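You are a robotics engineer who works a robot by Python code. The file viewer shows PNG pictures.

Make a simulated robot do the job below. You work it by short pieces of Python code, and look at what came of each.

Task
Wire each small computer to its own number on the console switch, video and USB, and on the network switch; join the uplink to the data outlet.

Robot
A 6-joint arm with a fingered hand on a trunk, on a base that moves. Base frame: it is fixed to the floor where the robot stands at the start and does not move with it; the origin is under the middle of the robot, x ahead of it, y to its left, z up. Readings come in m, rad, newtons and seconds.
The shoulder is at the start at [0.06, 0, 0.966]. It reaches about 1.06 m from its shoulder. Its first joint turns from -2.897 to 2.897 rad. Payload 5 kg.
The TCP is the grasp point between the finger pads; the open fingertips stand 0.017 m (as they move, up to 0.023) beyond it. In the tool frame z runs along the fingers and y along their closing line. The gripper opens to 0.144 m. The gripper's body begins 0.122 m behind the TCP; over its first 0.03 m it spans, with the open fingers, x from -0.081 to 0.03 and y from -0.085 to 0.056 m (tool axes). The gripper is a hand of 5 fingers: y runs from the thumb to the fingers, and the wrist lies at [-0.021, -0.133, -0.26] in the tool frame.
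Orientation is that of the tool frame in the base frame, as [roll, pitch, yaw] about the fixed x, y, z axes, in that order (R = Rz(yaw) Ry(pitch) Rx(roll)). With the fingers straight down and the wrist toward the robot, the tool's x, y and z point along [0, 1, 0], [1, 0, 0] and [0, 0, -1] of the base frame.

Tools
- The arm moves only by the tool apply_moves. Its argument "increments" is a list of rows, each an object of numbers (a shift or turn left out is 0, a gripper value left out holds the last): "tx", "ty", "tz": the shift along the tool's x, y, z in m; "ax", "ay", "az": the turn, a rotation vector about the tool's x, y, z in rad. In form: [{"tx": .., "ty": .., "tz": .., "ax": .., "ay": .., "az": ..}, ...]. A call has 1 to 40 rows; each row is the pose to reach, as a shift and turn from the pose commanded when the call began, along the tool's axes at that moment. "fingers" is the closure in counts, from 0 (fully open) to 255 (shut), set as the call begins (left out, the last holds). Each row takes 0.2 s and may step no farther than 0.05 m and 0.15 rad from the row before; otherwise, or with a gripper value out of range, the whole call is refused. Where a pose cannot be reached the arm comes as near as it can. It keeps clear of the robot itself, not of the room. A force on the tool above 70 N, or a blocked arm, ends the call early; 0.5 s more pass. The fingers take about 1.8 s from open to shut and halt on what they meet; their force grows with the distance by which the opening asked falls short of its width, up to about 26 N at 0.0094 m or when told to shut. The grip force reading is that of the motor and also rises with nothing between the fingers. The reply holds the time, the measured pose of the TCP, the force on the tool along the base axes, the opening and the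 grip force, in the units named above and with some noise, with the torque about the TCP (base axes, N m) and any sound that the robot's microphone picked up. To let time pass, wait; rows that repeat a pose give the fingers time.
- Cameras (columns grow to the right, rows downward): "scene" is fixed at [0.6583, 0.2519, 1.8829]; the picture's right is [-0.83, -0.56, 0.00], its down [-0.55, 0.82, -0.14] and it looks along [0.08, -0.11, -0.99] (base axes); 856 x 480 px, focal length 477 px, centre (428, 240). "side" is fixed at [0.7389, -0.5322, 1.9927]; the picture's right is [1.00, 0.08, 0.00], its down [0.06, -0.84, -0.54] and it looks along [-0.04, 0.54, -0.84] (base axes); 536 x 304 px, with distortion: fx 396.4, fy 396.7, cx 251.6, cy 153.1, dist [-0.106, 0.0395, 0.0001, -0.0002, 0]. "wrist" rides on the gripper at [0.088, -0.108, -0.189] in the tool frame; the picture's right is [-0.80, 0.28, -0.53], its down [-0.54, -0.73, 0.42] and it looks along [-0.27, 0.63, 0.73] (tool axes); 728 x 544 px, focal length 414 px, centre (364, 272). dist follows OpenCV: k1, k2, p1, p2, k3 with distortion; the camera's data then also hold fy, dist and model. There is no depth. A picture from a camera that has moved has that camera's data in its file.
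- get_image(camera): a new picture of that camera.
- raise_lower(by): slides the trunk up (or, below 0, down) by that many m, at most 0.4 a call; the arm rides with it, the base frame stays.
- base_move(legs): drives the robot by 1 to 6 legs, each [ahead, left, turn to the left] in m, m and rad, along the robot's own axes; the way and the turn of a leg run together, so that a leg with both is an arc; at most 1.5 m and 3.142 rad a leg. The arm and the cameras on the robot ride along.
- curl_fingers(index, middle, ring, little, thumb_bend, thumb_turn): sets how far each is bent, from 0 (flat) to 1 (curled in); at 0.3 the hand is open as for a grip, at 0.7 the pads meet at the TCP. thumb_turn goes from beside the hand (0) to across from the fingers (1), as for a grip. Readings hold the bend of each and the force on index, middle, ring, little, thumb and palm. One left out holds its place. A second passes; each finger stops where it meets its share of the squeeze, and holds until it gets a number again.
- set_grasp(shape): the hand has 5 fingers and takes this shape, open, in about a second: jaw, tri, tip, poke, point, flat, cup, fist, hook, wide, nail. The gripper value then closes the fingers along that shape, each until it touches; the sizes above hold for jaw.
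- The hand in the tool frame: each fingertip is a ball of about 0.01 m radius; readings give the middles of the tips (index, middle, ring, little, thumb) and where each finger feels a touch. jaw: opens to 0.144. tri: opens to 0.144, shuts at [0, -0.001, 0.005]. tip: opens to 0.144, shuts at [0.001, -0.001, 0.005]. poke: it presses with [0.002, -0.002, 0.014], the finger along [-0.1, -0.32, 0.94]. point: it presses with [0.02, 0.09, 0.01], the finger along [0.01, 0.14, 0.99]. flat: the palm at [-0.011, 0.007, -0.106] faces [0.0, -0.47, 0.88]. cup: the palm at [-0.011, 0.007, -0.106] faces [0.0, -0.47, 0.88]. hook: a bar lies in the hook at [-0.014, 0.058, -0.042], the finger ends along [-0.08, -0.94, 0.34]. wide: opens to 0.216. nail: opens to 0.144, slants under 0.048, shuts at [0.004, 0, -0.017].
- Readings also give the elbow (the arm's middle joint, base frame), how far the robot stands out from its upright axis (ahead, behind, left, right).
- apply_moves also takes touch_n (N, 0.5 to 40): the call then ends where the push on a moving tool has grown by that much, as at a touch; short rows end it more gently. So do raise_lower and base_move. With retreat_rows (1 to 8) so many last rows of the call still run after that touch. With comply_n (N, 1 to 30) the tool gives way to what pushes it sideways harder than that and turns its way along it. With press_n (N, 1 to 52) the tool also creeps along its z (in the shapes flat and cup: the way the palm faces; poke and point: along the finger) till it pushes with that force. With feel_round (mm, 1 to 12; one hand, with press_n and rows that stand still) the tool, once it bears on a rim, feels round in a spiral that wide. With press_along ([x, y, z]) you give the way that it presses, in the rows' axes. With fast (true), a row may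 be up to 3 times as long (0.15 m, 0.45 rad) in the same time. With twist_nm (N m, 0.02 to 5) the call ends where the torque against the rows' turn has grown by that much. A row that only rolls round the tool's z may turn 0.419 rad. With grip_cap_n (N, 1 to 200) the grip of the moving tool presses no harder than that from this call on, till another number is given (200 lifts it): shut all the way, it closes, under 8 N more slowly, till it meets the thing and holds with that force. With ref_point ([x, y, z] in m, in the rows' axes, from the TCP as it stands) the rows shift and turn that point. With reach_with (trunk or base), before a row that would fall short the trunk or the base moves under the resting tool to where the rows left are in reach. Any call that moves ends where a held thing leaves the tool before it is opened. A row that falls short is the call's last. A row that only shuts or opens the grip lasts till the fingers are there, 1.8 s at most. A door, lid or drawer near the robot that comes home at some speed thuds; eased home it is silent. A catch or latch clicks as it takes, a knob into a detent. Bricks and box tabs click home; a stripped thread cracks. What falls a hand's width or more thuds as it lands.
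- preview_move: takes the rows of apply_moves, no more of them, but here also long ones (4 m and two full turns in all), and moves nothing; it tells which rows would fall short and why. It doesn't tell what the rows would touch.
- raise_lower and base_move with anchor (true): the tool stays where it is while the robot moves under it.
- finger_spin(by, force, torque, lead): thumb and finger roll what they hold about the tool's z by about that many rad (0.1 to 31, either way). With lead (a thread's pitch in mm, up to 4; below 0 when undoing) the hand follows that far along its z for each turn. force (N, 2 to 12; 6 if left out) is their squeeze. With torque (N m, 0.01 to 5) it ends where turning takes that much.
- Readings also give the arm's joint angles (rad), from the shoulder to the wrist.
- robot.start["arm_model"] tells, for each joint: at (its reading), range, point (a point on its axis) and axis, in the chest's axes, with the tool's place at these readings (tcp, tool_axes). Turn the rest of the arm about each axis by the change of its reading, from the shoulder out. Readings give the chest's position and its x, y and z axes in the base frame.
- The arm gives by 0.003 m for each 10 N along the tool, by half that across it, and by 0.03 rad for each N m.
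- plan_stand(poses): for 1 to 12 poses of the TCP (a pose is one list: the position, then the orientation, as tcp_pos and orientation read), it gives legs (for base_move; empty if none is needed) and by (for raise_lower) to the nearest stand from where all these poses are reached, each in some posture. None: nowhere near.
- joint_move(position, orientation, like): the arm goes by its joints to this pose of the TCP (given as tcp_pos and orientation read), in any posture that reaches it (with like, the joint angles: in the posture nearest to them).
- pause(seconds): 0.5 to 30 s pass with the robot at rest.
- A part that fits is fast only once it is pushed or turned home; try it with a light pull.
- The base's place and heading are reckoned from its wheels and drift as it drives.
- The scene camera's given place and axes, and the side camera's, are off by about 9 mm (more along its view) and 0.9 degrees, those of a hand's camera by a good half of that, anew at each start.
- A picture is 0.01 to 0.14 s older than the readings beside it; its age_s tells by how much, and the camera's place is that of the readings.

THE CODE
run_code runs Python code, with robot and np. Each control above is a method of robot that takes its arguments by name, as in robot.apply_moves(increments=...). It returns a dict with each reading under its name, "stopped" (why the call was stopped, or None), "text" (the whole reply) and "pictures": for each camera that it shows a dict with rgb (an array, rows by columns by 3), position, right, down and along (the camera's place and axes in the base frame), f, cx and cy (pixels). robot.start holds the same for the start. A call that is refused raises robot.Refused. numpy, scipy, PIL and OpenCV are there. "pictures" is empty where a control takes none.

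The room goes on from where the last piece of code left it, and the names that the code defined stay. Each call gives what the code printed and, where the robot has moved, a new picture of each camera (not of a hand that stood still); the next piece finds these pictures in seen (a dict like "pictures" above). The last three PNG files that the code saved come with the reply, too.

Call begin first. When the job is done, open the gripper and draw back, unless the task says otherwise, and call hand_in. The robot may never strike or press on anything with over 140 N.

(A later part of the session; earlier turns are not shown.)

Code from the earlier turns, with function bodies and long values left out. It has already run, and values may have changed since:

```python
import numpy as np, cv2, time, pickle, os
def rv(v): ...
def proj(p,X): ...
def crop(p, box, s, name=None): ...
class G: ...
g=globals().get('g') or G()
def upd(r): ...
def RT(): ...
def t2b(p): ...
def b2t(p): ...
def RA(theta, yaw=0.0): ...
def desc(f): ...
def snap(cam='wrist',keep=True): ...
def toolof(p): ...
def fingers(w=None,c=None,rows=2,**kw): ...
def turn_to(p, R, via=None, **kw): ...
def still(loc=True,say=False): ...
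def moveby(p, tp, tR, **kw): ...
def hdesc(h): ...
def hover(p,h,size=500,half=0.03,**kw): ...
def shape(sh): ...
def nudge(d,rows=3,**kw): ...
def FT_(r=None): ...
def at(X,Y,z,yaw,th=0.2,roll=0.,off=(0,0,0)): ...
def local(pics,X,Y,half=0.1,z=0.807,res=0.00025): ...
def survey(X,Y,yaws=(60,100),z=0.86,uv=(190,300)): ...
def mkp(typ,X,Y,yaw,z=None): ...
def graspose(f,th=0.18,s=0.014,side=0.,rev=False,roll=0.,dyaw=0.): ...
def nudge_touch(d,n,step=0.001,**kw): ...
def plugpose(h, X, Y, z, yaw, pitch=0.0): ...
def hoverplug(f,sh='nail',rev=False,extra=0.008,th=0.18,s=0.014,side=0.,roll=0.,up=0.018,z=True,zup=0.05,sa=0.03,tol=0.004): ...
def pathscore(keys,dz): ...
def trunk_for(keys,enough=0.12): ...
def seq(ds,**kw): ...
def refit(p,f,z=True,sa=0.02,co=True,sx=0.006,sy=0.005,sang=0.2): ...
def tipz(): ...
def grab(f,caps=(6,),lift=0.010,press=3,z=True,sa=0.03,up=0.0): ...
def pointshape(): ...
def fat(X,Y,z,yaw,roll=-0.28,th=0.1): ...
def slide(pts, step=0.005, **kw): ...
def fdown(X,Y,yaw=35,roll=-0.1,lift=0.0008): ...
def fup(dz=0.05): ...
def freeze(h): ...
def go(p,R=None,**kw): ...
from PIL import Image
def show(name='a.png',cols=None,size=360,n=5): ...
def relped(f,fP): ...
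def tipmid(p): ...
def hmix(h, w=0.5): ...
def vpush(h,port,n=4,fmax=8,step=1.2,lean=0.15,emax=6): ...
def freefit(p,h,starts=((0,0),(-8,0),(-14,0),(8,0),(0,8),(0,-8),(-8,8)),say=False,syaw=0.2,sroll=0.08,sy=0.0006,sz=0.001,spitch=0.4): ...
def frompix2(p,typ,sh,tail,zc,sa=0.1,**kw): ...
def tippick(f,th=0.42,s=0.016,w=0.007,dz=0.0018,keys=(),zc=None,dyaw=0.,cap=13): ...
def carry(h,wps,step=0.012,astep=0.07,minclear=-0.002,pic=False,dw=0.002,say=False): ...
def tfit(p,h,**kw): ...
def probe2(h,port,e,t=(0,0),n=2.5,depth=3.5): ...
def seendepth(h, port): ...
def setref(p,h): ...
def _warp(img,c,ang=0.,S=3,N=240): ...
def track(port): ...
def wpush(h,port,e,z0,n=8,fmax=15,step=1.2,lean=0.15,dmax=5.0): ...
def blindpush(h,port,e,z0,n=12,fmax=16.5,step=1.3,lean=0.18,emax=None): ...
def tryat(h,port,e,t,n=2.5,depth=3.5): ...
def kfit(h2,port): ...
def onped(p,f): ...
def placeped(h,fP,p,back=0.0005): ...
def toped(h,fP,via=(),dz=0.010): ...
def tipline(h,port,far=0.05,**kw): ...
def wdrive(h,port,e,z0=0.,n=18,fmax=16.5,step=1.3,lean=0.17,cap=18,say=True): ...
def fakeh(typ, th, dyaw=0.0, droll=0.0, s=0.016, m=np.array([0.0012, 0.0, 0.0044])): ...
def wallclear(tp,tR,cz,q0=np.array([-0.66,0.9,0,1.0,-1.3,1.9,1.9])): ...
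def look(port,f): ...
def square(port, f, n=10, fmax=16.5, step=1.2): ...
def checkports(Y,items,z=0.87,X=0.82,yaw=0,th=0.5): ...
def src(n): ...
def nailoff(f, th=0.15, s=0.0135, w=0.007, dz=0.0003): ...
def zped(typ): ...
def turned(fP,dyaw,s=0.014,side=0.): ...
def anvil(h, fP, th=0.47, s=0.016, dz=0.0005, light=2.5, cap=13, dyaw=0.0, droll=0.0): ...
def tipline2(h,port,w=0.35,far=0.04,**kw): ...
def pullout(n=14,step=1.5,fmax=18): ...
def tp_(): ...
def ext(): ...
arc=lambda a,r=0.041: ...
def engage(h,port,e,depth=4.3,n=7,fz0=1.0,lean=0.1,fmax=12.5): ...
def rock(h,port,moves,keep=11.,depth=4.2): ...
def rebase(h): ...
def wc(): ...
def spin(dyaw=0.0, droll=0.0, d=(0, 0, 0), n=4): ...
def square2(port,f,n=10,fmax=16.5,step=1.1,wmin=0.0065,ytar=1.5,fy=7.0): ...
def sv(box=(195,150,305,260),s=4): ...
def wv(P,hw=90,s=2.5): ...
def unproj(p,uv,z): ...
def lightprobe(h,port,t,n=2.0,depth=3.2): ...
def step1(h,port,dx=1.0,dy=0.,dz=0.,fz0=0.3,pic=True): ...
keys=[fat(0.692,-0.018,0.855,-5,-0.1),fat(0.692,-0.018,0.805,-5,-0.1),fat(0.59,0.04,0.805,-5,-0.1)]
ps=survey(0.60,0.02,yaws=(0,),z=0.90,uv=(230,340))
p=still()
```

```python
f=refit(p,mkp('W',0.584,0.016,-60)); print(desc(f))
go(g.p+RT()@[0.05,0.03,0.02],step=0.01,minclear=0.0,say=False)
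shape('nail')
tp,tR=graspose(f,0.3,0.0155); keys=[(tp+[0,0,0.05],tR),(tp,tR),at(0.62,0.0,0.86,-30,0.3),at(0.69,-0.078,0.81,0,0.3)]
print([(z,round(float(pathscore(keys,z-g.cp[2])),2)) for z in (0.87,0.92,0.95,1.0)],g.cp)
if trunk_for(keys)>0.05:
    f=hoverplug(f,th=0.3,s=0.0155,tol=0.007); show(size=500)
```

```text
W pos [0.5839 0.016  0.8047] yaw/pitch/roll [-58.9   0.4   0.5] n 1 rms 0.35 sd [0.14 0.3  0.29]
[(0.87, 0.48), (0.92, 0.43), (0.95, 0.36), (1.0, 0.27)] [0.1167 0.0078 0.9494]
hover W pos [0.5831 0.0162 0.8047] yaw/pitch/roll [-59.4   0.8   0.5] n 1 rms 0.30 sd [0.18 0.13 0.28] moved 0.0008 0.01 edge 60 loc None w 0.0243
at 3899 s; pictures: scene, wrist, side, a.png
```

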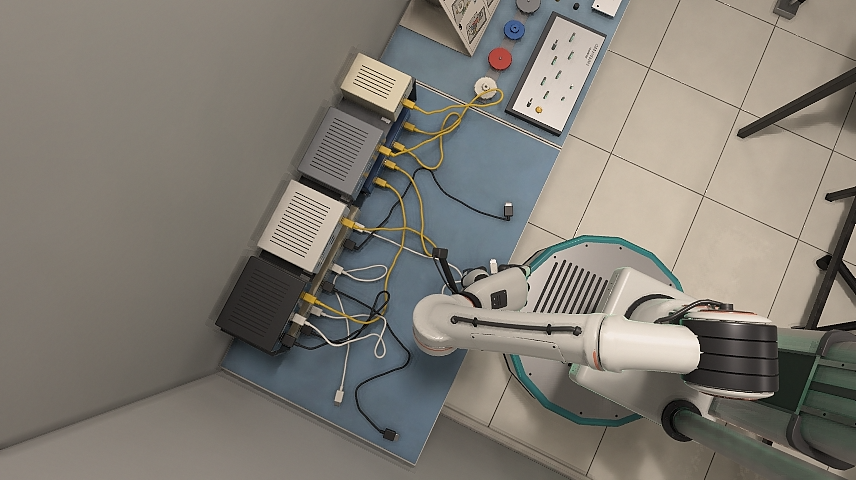

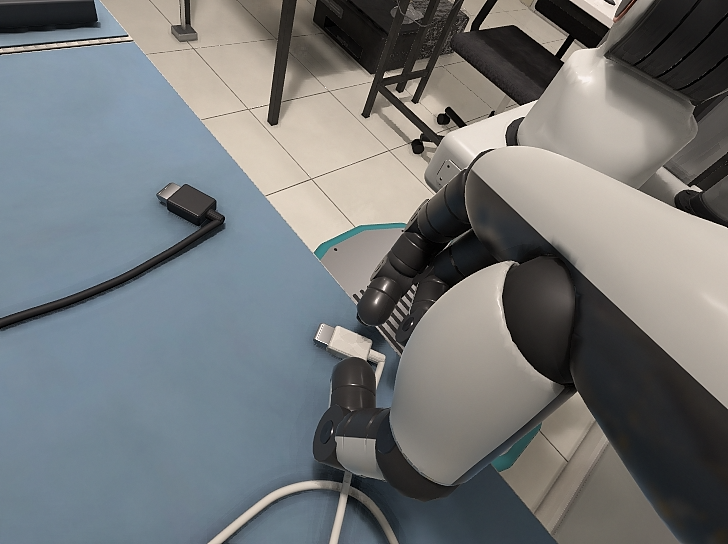

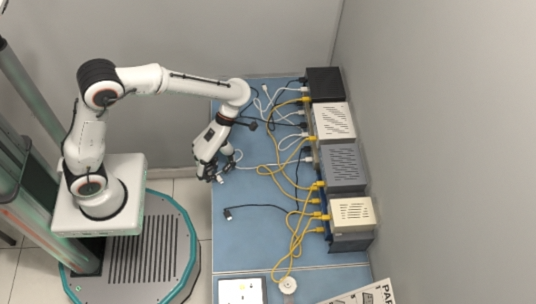

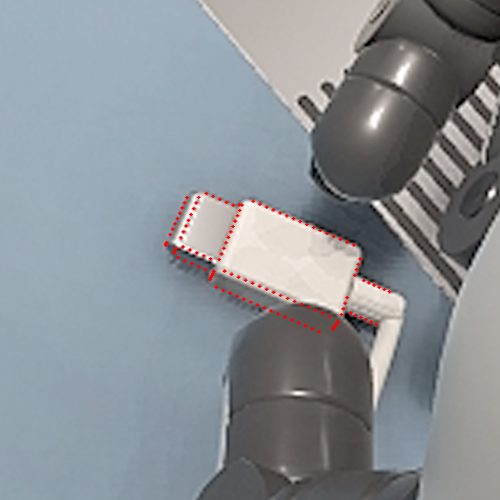

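```python
g.gp['s']=0.0172
h=grab(f,caps=(5,9),lift=0.012); g.cap=9
show(size=400)
```

```text
down t 3903.9 ballz [ 8.1 10.6] touch-tip [[-7.1, -7.7, 8.2], [-5.5, 9.4, 10.6]] ff 1.4 0.9 F [ 0.1 -0.5  2.5] w 0.0243 [1.4, 0.1, 0.0, 0.0, 0.9, 0.1]
height fix -0.0002
open  W tilt 18.0 yaw -0.4 roll 1.1 pinch(mm) [-16.9   0.    5.9] tip [26.2 -0.3 -3.4] rms 0.28 sd [0.16 0.12 0.27 0.64 0.92 0.58]
shut  W tilt 14.3 yaw -3.9 roll 5.9 pinch(mm) [-16.5  -0.2   6. ] tip [26.5 -2.6 -4.9] rms 0.37 sd [0.18 0.25 0.37 0.98 0.83 0.61] 
 t 3906.5 ballz [10. 11.] touch-tip [[-3.0, -7.1, 3.2], [-2.6, 8.3, 5.3]] ff 5.4 6.5 F [0.1 0.5 2.3] w 0.0102
held  W tilt 13.1 yaw -3.0 roll 6.8 pinch(mm) [-16.7  -1.    7.5] tip [26.6 -3.2 -4.1] rms 0.40 sd [0.23 0.34 0.54 1.03 0.99 0.73] ff 2.9 3.4 w 0.0091
t 3908.6 ballz [19.6 23.1] touch-tip [[-4.9, -7.5, 7.5], [-5.3, 8.6, 10.1]] ff 2.9 3.4 F [ 0.2 -0.2 -0.2] w 0.0091
at 3909 s; pictures: scene, wrist, side, a.png
```

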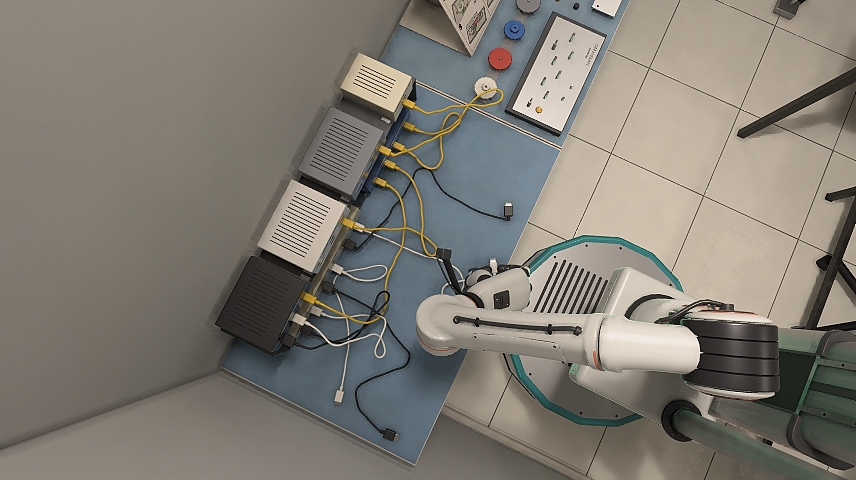

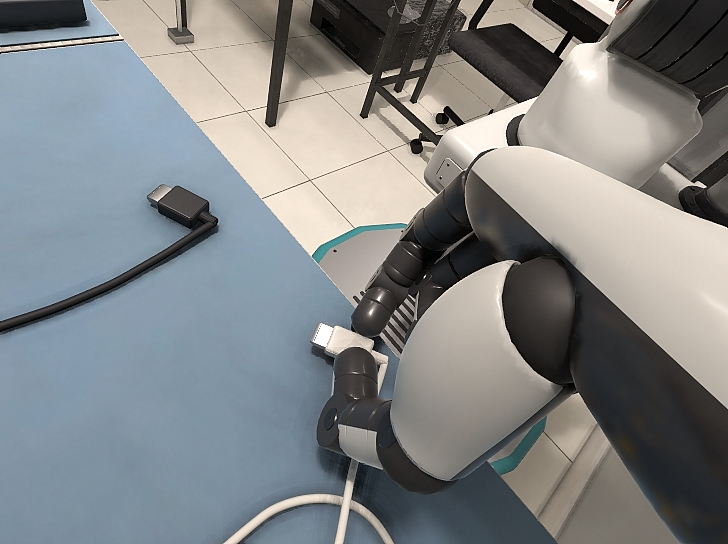

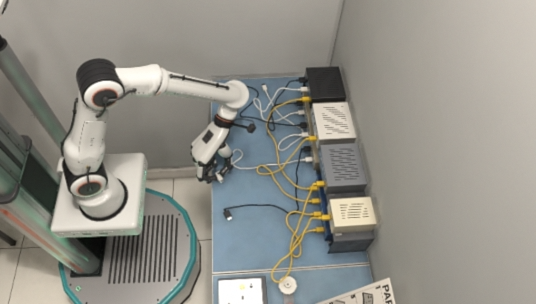

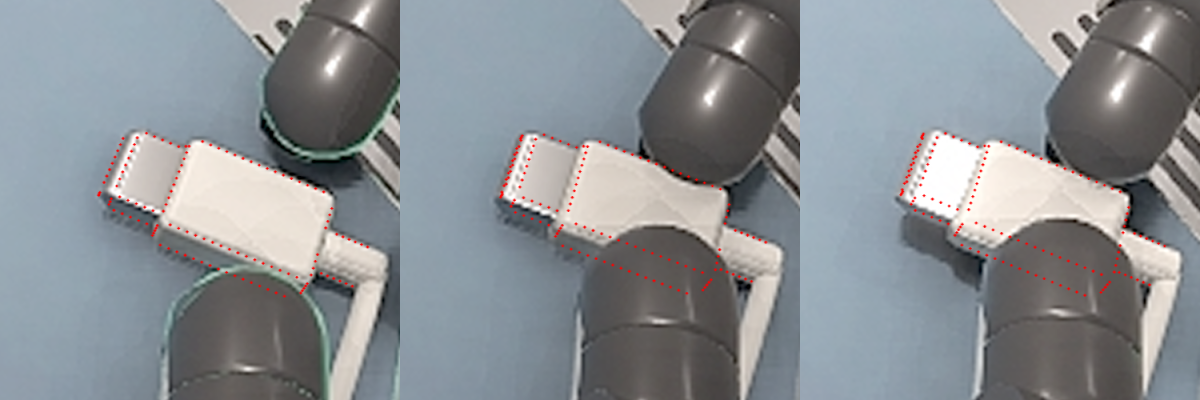

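```python
h=dict(h); h0=h['h0']; h=hmix(h,0.0); 
Rfix=RA(0.3+0.0,0).T@RT()   # plug level at the pick tilt
Rfix=rv([0,0,0])@Rfix@rv([0,0,np.radians(3.0)])
print(hdesc(dict(h,R=Rfix)))
hA=dict(h); hA['R']=Rfix if np.degrees(np.arcsin(Rfix[1,0]))<0 else RA(0.3,0).T@RT()@rv([0,0,np.radians(-3.0)]); hA=freeze(hA); print(hdesc(hA))
pv=ps[0]
carry(hA,[(0.60,0.005,0.83,-50),(0.66,-0.04,0.84,-20),(0.695,-0.065,0.835,-3)],step=0.007,astep=0.05,dw=0.0015)
p=still()
def cordline(p,Xs,Y0,z,hw=0.009,dark=True):
    out=[]; gray=cv2.cvtColor(p['rgb'],cv2.COLOR_RGB2GRAY).astype(np.float32); ys=np.arange(-hw,hw,0.0001)+Y0
    for X in Xs:
        uv=proj(p,np.array([t2b((X,y,z)) for y in ys])); v=cv2.remap(gray,uv[:,0].astype(np.float32)[None],uv[:,1].astype(np.float32)[None],cv2.INTER_LINEAR)[0]
        thr=v.min()+0.35*(np.median(np.r_[v[:15],v[-15:]])-v.min()); m=v<thr; out.append((ys[m].min(),ys[m].max()))
    return np.array(out)
Xs=[0.66,0.67,0.68,0.69,0.70,0.71,0.72]
print(b2t(pv['position']).round(3),b2t(p['position']).round(3))
print((cordline(pv,Xs,-0.077,0.8034)*1000).round(1).T)
Image.fromarray(np.hstack([local([q],0.70,-0.075,half=0.05,z=0.8034,res=0.00015) for q in (pv,p)])).save('a.png')
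```

```text
W tilt 17.2 yaw -3.0 roll 0.0 pinch(mm) [-17.1  -1.8   6.1] tip [26.4 -3.2 -3.4] rms 0.40 sd [0.23 0.34 0.54 1.03 0.99 0.73]
W tilt 17.2 yaw -3.0 roll 0.0 pinch(mm) [-17.1  -1.8   6.1] tip [26.4 -3.2 -3.4] rms 0.40 sd [0.23 0.34 0.54 1.03 0.99 0.73]
  [0.695, -0.065, 0.835, -3.0] t 3915.3 ballz [34.4 37.9] touch-tip [[-4.4, -7.2, 8.0], [-4.0, 7.5, 10.7]] ff 3.5 4.4 F [-1.1 -0.3 -0.6] w 0.0091
[0.627 0.019 1.123] [0.716 0.042 1.031]
[[-78.5 -78.3 -78.2 -78.8 -79.8 -80.9 -81.4]
 [-74.2 -74.  -73.8 -74.5 -75.7 -76.7 -77. ]]
at 3916 s; pictures: scene, wrist, side, a.png
```

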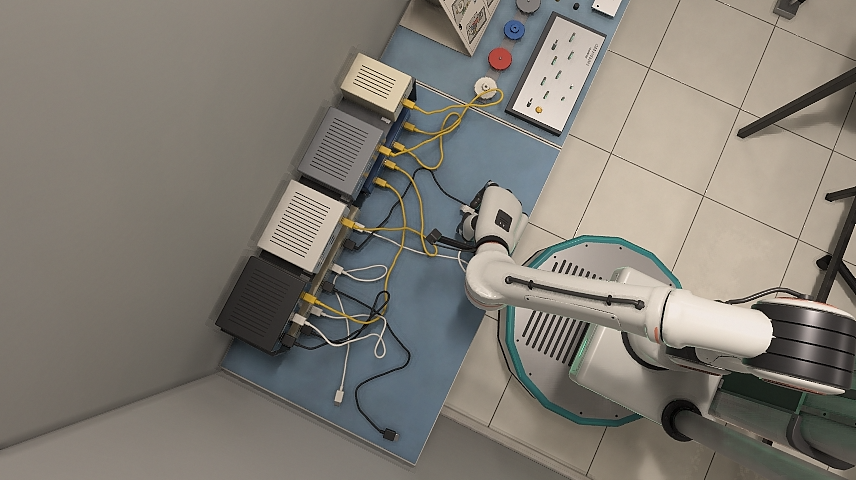

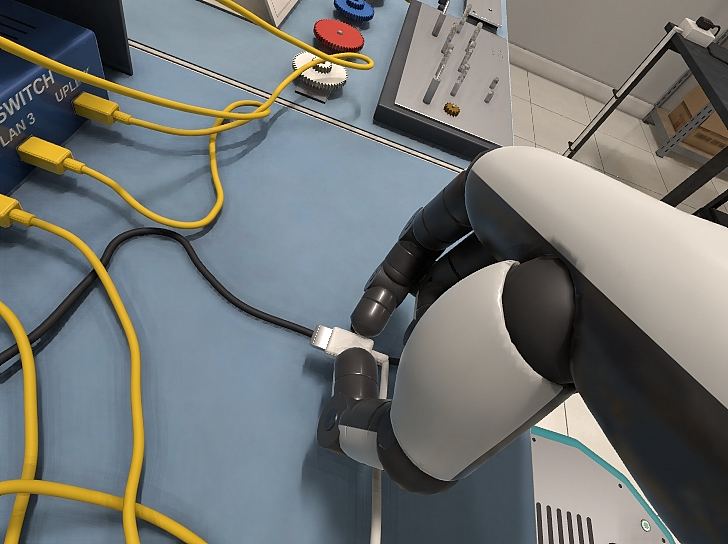

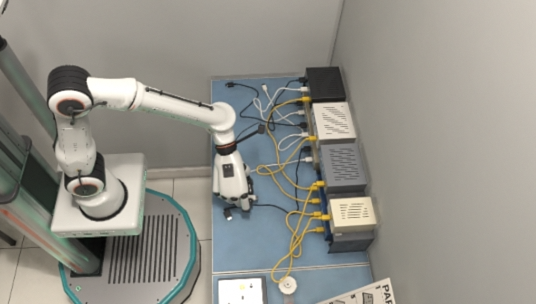

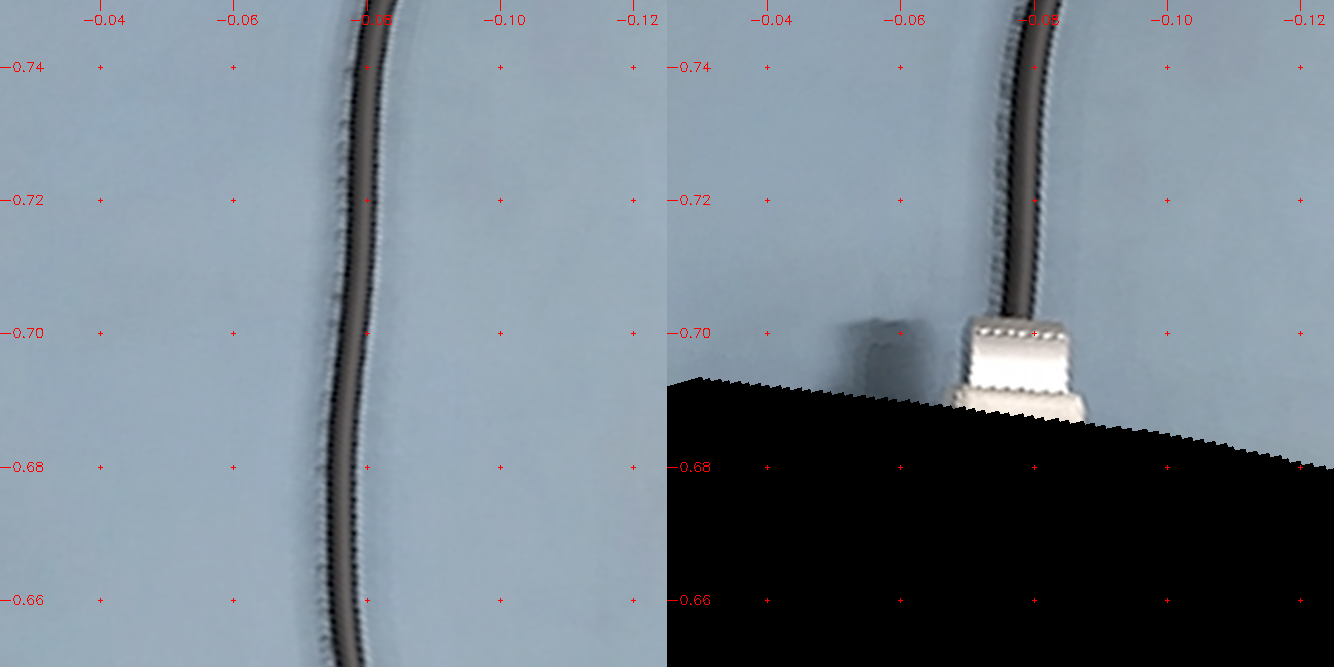

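```python
g.ims=[]
hA['pos']=h['pos'].copy(); hA['pos'][1]+=0.0006; hA=freeze(hA); print(hdesc(hA))
moveby(p,*plugpose(hA,0.722,-0.0783,0.818,-3.5),step=0.005,minclear=-0.02,say=False)
p=still(); a,A=toolof(p); tp,tR=plugpose(hA,0.722,-0.0783,0.818,-3.5); print('err',(RT().T@(tp-a)*1000).round(1))
print((cordline(p,[0.738,0.742,0.746],-0.079,0.8034)*1000).round(1).mean(1))
moveby(p,*plugpose(hA,0.722,-0.0783,0.812,-3.5),step=0.003,minclear=-0.02,say=False,touch_n=2)
nudge_touch([0,0,-0.005],1.5); upd(robot.pause(seconds=0.5)); print('touch',tipz()); g.ims.append(hover(snap(keep=False),hA))
fingers(c=255,rows=3,grip_cap_n=3); g.cap=3; print('light',tipz())
for it in range(5):
    seq([(0,0,-1.3)]*3); print('  ',tipz()); g.ims.append(hover(snap(keep=False),hA))
    if FT_()[2]>7: break
show(size=320,n=6)
```

```text
W tilt 17.2 yaw -3.0 roll 0.0 pinch(mm) [-17.1  -1.2   6.1] tip [26.4 -2.6 -3.4] rms 0.40 sd [0.23 0.34 0.54 1.03 0.99 0.73]
err [-1.3  1.1 -0.3]
[-80.   -80.5  -81.25]
touch t 3920.8 ballz [16.6 18. ] touch-tip [[-5.6, -6.5, 9.0], [-3.6, 8.1, 10.4]] ff 3.7 4.6 F [-0.2  0.1  0.1] w 0.0095
light t 3921.5 ballz [16.2 17.5] touch-tip [[-4.9, -7.1, 8.0], [-5.3, 6.6, 10.9]] ff 2.7 3.6 F [-0.3  0.4  0.3] w 0.0091
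   t 3922.2 ballz [15.5 16.8] touch-tip [[-4.7, -7.3, 7.2], [-5.0, 6.6, 10.9]] ff 2.5 3.7 F [-0.3  0.3  0.2] w 0.0092
   t 3922.9 ballz [13.1 15.8] touch-tip [[-5.5, -7.3, 7.5], [-5.7, 7.6, 11.5]] ff 2.8 3.7 F [-0.   0.2  1. ] w 0.0094
   t 3923.6 ballz [12.7 15.4] touch-tip [[-4.2, -7.0, 6.4], [-5.8, 8.1, 10.3]] ff 2.9 3.2 F [-0.  -0.1  1.1] w 0.0095
   t 3924.3 ballz [12.2 14.9] touch-tip [[-4.0, -7.3, 7.5], [-4.3, 7.7, 10.9]] ff 3.4 4.2 F [ 1.3 -0.2  3.7] w 0.0098
   t 3925.0 ballz [11.9 14.6] touch-tip [[-4.1, -6.9, 6.6], [-4.6, 7.1, 10.0]] ff 3.7 5.0 F [ 0.7 -0.2  5.6] w 0.01
at 3925 s; pictures: scene, wrist, side, a.png
```

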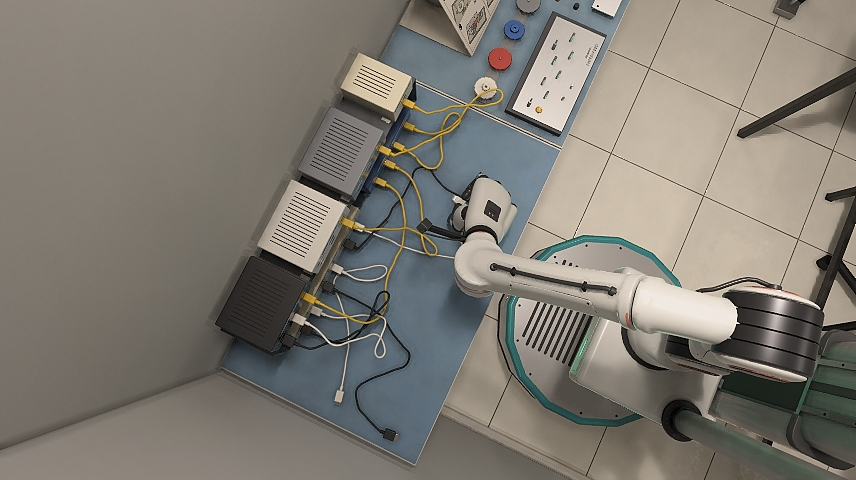

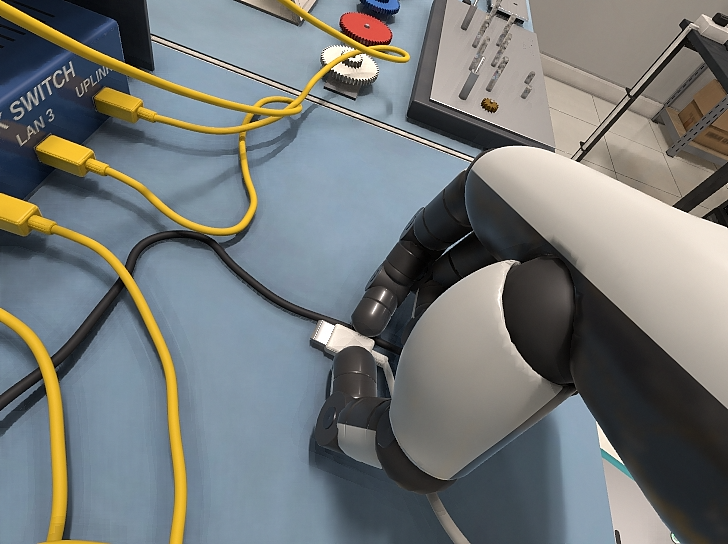

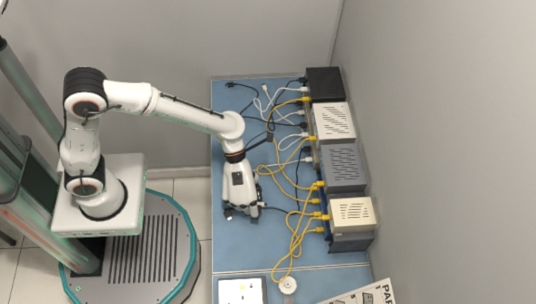

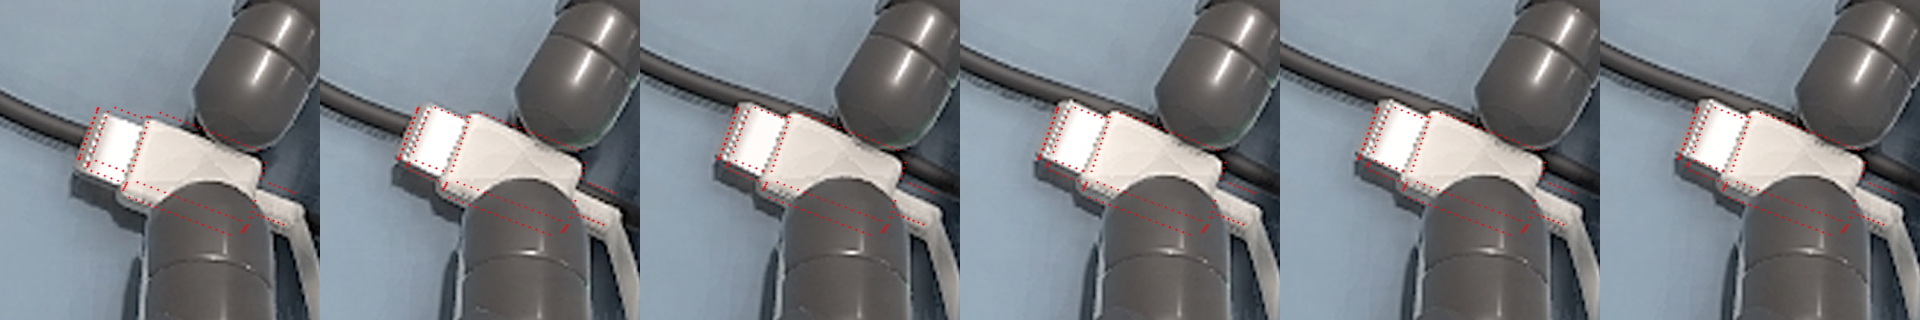

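```python
g.ims=[]
seq([(0,0,2.0)]*3); fingers(c=255,rows=3,grip_cap_n=9); g.cap=9
go(g.p+[0,0,0.02],step=0.003,minclear=-0.03,say=False); print(tipz())
p=still(); hB=tfit(p,hA); print(hdesc(hB)); g.ims.append(hover(p,hB))
for yw in (-90,90):
    keys=[at(0.69,-0.03,0.85,yw/2,0.2),at(0.69,-0.065 if yw<0 else -0.09,0.83,yw,0.2),at(0.69,-0.065 if yw<0 else -0.09,0.81,yw,0.2)]
    print(yw,[(z,round(float(pathscore(keys,z-g.cp[2])),2)) for z in (0.87,0.92,0.95,1.0,1.05)],wallclear(*keys[-1],0.95,q0=g.q))
show(size=400)
```

```text
t 3928.2 ballz [32.9 33.4] touch-tip [[-6.5, -5.7, 7.8], [-3.9, 7.8, 8.1]] ff 3.5 4.0 F [ 0.5 -0.3 -0.2] w 0.0088
W tilt 13.9 yaw -2.9 roll 1.1 pinch(mm) [-17.   -2.3   6.9] tip [26.8 -3.8 -4.1] rms 0.41 sd [0.19 0.29 0.46 1.14 1.15 0.73]
-90 [(0.87, 0.18), (0.92, 0.38), (0.95, 0.48), (1.0, 0.43), (1.05, 0.36)] (0.0, 0.53, 1.31, 0.4265, 'upper', 0.0575)
90 [(0.87, 0.28), (0.92, 0.19), (0.95, 0.09), (1.0, -0.06), (1.05, -1.45)] (0.0, 0.37, 2.2, 0.4435, 'upper', 0.134)
at 3929 s; pictures: scene, wrist, side, a.png
```

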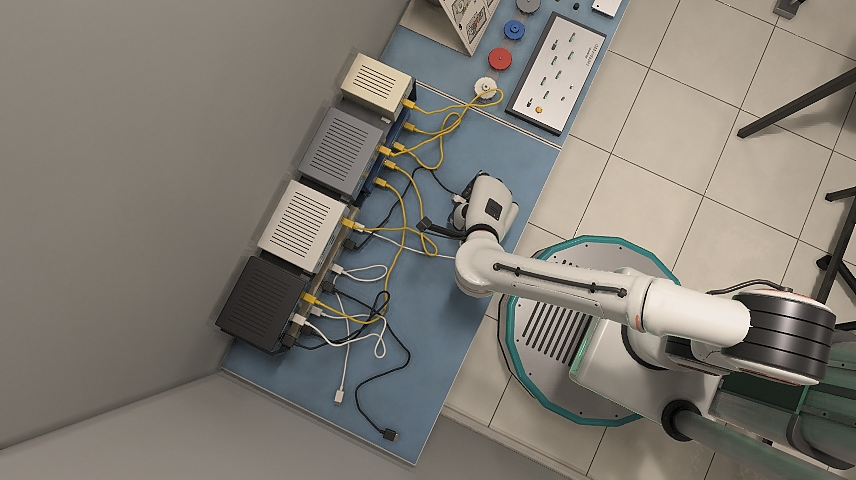

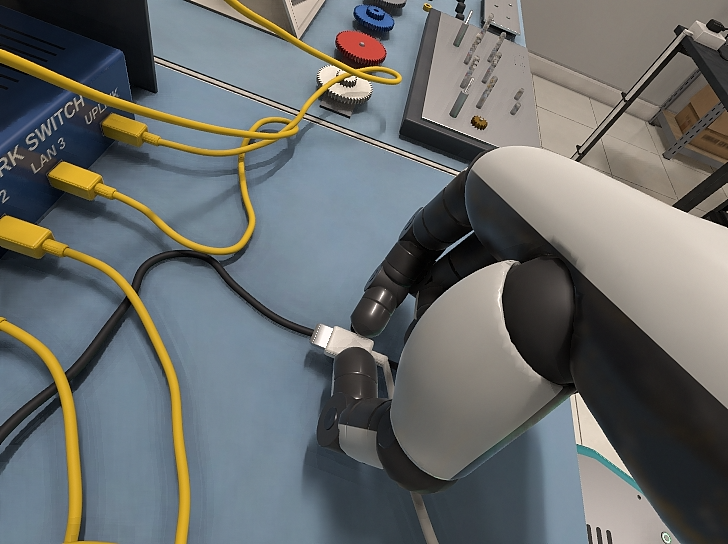

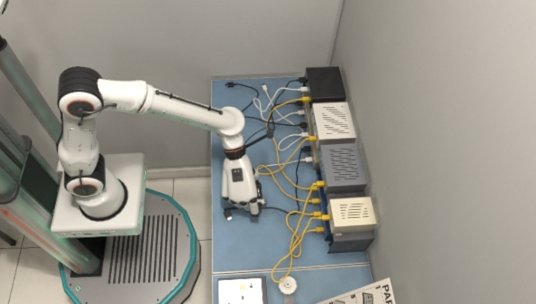

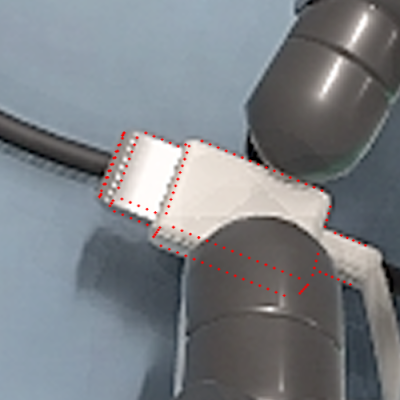

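```python
g.ims=[]
hB=freeze(dict(hB,R=hA['R']@rv([0,np.radians(1.0),0]))); print(hdesc(hB))
carry(hB,[(0.69,-0.06,0.835,-30),(0.68,-0.055,0.835,-65),(0.68,-0.055,0.825,-90)],step=0.007,astep=0.05,dw=0.0015)
p=still(); hC=tfit(p,hB); print(hdesc(hC)); g.ims.append(hover(p,hC))
Xs=np.arange(0.66,0.711,0.01); cl=cordline(p,Xs,-0.082,0.8034,hw=0.011); print(Xs,(cl*1000).round(1).T)
g.ims.append(local([p],0.68,-0.075,half=0.05,z=0.8034,res=0.0002))
show(size=500)
```

```text
W tilt 18.2 yaw -3.0 roll -0.1 pinch(mm) [-17.5  -2.4   5.6] tip [26.6 -3.8 -3.4] rms 0.41 sd [0.19 0.29 0.46 1.14 1.15 0.73]
  [0.68, -0.055, 0.825, -90.0] t 3936.5 ballz [28.3 31.1] touch-tip [[-5.6, -6.9, 7.3], [-5.4, 8.9, 10.9]] ff 4.2 4.7 F [ 0.5  0.7 -0.2] w 0.0086
W tilt 24.2 yaw -0.6 roll -0.3 pinch(mm) [-18.   -1.7   6.2] tip [25.4 -2.  -0.2] rms 0.40 sd [0.2  0.26 0.38 0.94 1.29 0.8 ]
[0.66 0.67 0.68 0.69 0.7  0.71] [[-86.5 -87.1 -87.8 -88.9 -90.4 -91.5]
 [-82.3 -82.9 -83.6 -84.6 -86.1 -87.2]]
at 3937 s; pictures: scene, wrist, side, a.png
```

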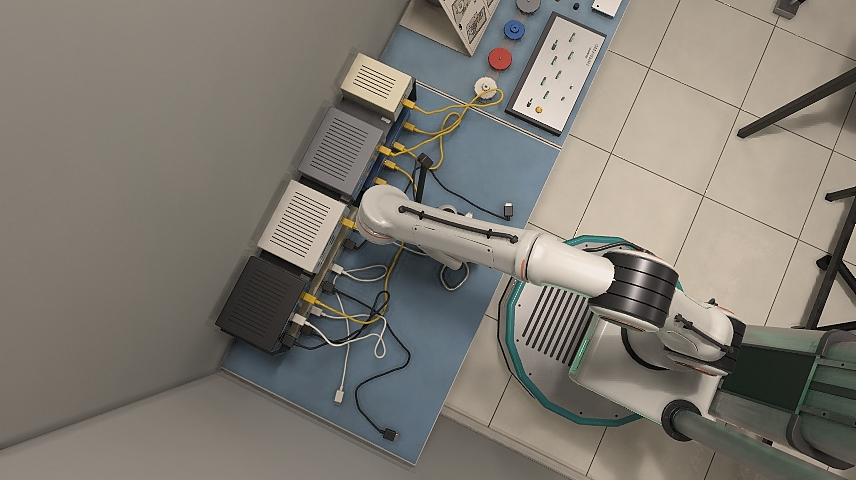

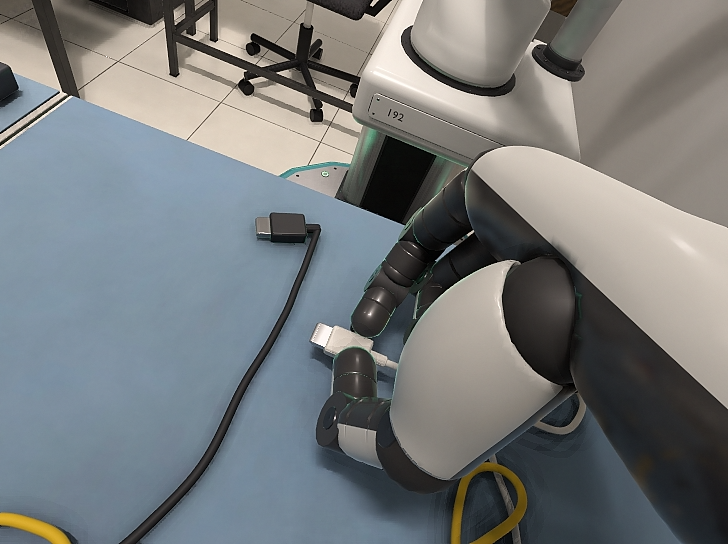

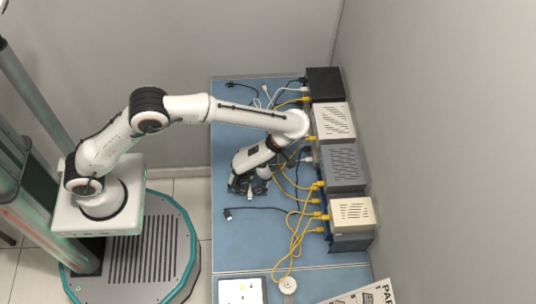

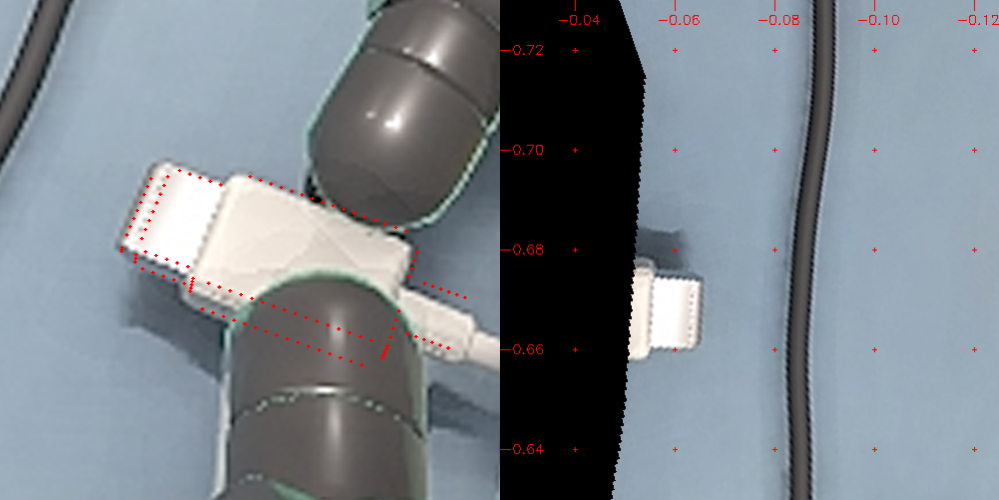

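```python
g.ims=[]
R1=RA(0.2,np.radians(-95+3)); sh=t2b((0.6797,-0.0892,0.8011+0.0043+0.00365+0.006))
moveby(p,sh-R1@hB['pos'],R1,step=0.005,astep=0.04,minclear=-0.02,say=False)
p=still(); a,A=toolof(p); print('err',(RT().T@(sh-(a+A@hB['pos']))*1000).round(1),(cordline(p,[0.655,0.66,0.70,0.705],-0.086,0.8034,hw=0.007)*1000).round(1).mean(1)); g.ims.append(hover(p,hB))
d=RT().T@(sh-(a+A@hB['pos'])); nudge([d[0],d[1],0])
for it in range(9):
    seq([(0,0,-1.3)]*3)
    if FT_()[2]>1.6: break
print('touch',it,tipz()); g.ims.append(hover(snap(keep=False),hB))
fingers(0.021,rows=4,grip_cap_n=200); p=still(); print(tipz()); g.ims.append(hover(p,hB))
show(size=450)
```

```text
err [ 1.  -0.8  0.1] [-84.6  -84.55 -88.45 -89.05]
touch 4 t 3943.9 ballz [14.6 17.4] touch-tip [[-4.8, -6.7, 6.9], [-4.3, 7.8, 8.5]] ff 7.4 7.5 F [-0.5  1.2  1.7] w 0.0087
t 3946.2 ballz [14.6 16.8] touch-tip [None, None] ff 0.0 0.0 F [ 0.1 -0.2 -0.1] w 0.0214
at 3946 s; pictures: scene, wrist, side, a.png
```

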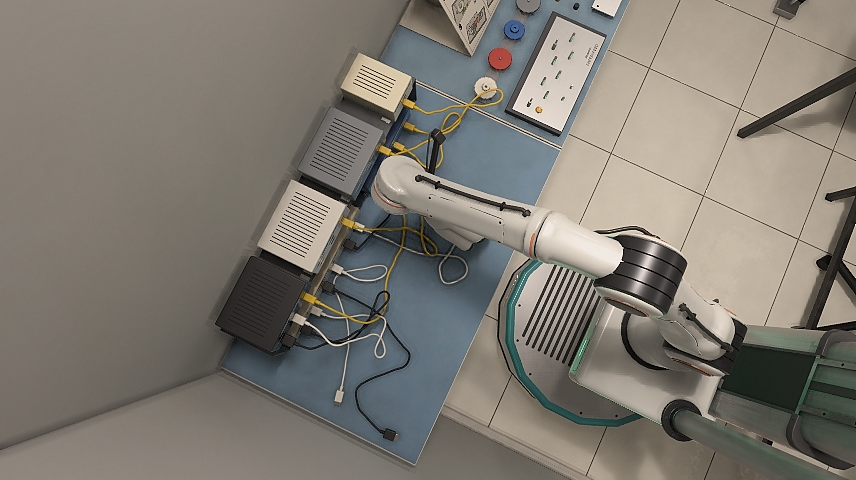

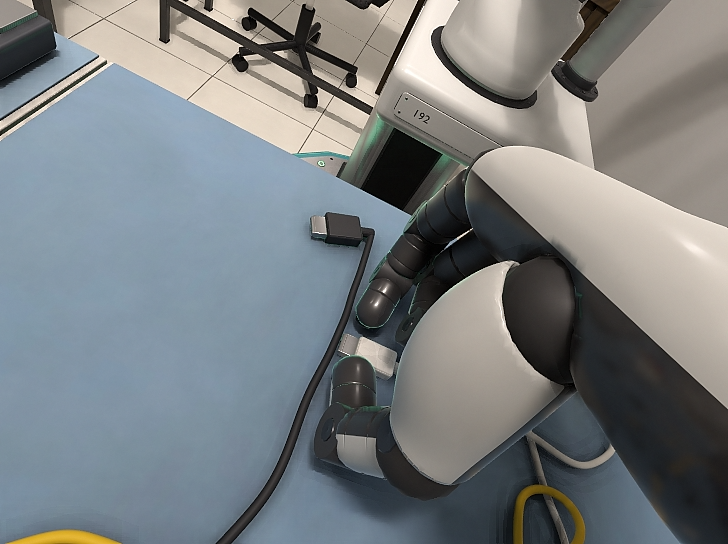

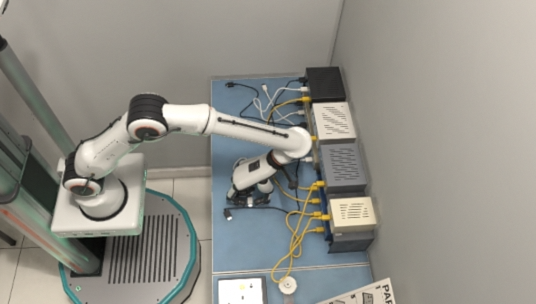

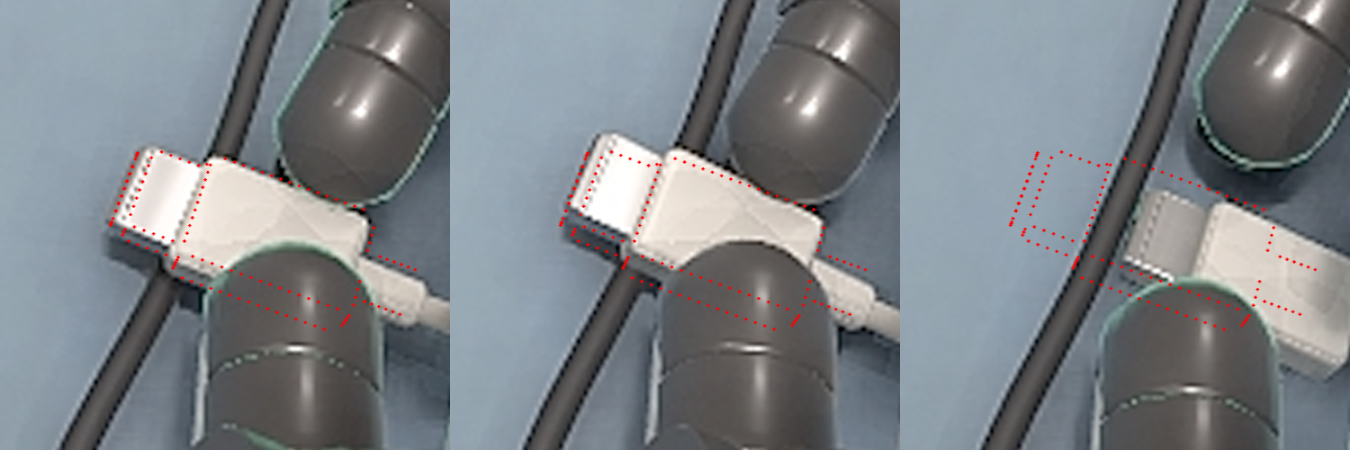

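```python
go(g.p+[0,0,0.02],step=0.005,minclear=-0.03,say=False)
f=hoverplug(mkp('W',0.6815,-0.075,-96),th=0.2,s=0.0168,tol=0.008)
h=grab(f,caps=(5,9),lift=0.012); g.cap=9
show(size=380)
```

```text
hover W pos [ 0.6765 -0.0739  0.8047] yaw/pitch/roll [-90.   -0.6  -1. ] n 1 rms 0.41 sd [0.18 0.11 0.27] moved 0.0051 0.11 edge 65 loc None w 0.0235
down t 3956.4 ballz [ 9.  10.3] touch-tip [[-6.5, -7.4, 9.5], [-5.2, 7.6, 12.1]] ff 0.9 2.3 F [-0.2  0.2  3.1] w 0.0242 [0.9, 0.1, 0.1, 0.0, 2.3, 0.1]
height fix -0.0001
open  W tilt 11.7 yaw 0.8 roll 0.6 pinch(mm) [-16.7   1.5   5.7] tip [27.4  1.9 -6.2] rms 0.26 sd [0.19 0.09 0.26 0.62 0.79 0.52]
shut  W tilt 11.2 yaw -1.4 roll 0.6 pinch(mm) [-15.3  -1.3   6.1] tip [26.  -1.9 -6.3] rms 0.23 sd [0.16 0.23 0.35 0.94 0.92 0.57] 
 t 3958.6 ballz [ 9.3 10.3] touch-tip [[-1.6, -6.6, 3.6], [-2.9, 7.5, 6.2]] ff 8.2 8.4 F [-0.   0.3  1.6] w 0.0094
held  W tilt 11.1 yaw -1.7 roll 0.2 pinch(mm) [-15.2  -0.8   7.6] tip [25.6 -1.5 -4.9] rms 0.26 sd [0.21 0.31 0.49 0.97 0.91 0.56] ff 7.5 7.3 w 0.009
t 3960.3 ballz [19.6 22.1] touch-tip [[-1.5, -6.7, 3.0], [-0.1, 7.6, 4.9]] ff 7.5 7.3 F [-0.2 -0.   0.1] w 0.009
at 3960 s; pictures: scene, wrist, side, a.png
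```

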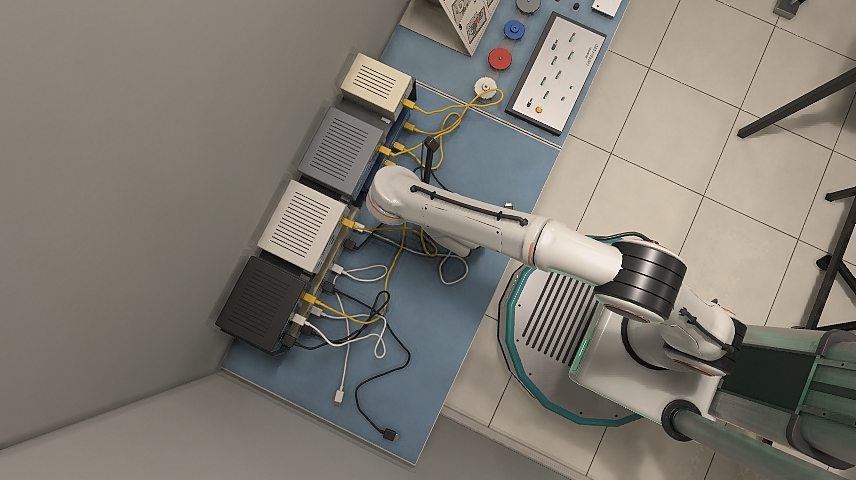

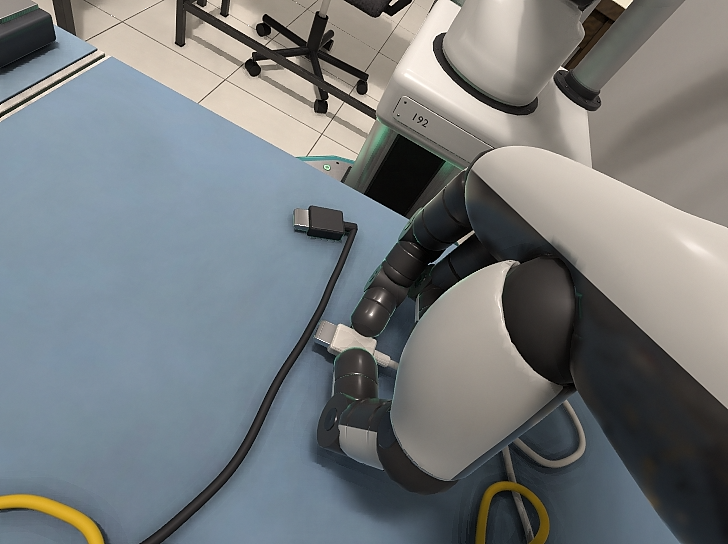

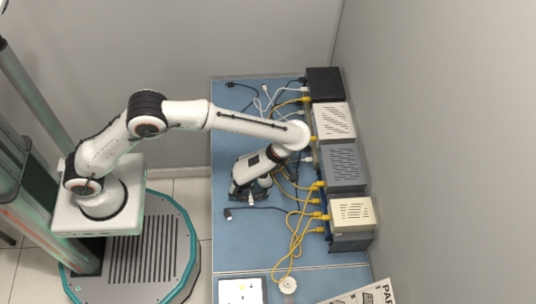

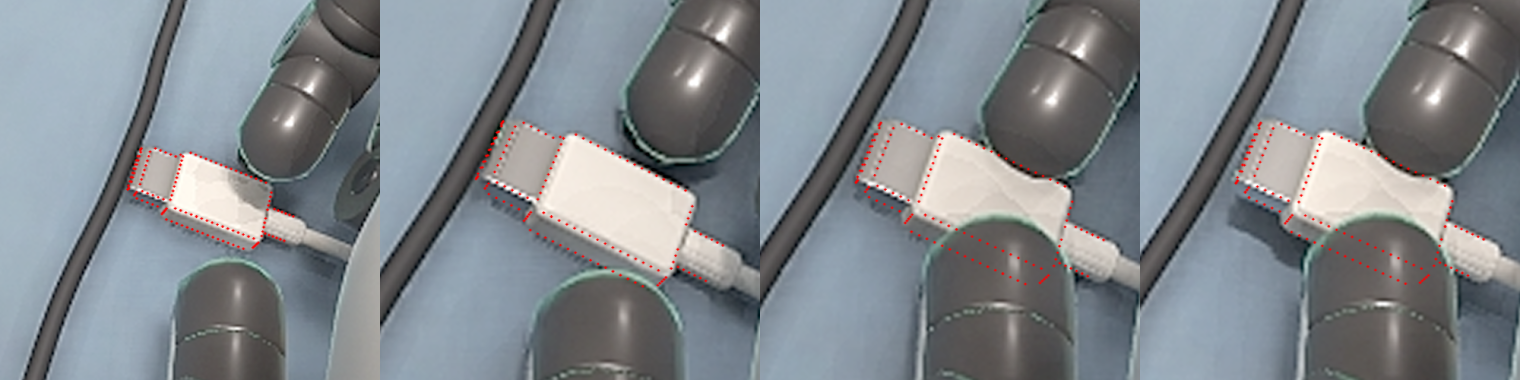

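```python
g.ims=[]
hB=freeze(h)
R1=RA(0.17,np.radians(-95+1.7))
def shpose(X,Y,z): return t2b((X,Y,z))-R1@hB['pos'],R1
go(*shpose(0.677,-0.10,0.822),step=0.006,minclear=-0.02,say=False,hold=0)
go(*shpose(0.675,-0.135,0.822),step=0.006,minclear=-0.02,say=False)
go(*shpose(0.678,-0.089,0.816),step=0.005,minclear=-0.02,say=False); print(tipz())
p=still(); a,A=toolof(p); cl=cordline(p,[0.65,0.655,0.70,0.705],-0.086,0.8034,hw=0.007).mean(1); yc=np.polyval(np.polyfit([0.65,0.655,0.70,0.705],cl,1),0.678)+0.0005
sh=t2b((0.678,yc-0.0035,0.816)); d=RT().T@(sh-(a+A@hB['pos'])); print(cl,yc,(d*1000).round(1)); nudge([d[0],d[1],0])
g.ims.append(hover(snap(keep=False),hB))
for it in range(10):
    seq([(0,0,-1.3)]*3)
    if FT_()[2]>1.3: break
print('touch',it,tipz()); g.ims.append(hover(snap(keep=False),hB))
show(size=450)
```

```text
t 3965.6 ballz [20.3 23. ] touch-tip [[-1.9, -6.6, 2.6], [-1.4, 7.6, 4.6]] ff 7.3 7.1 F [-0.2  0.3 -0.2] w 0.009
[-0.0832 -0.0849 -0.0884 -0.0891] -0.08594772277227723 [ 0.9 -0.2  0.7]
touch 6 t 3971.8 ballz [12.2 13.3] touch-tip [[-1.5, -7.8, 3.9], [-0.7, 9.8, 5.3]] ff 8.7 8.8 F [-0.   1.3  3. ] w 0.0093
at 3972 s; pictures: scene, wrist, side, a.png
```

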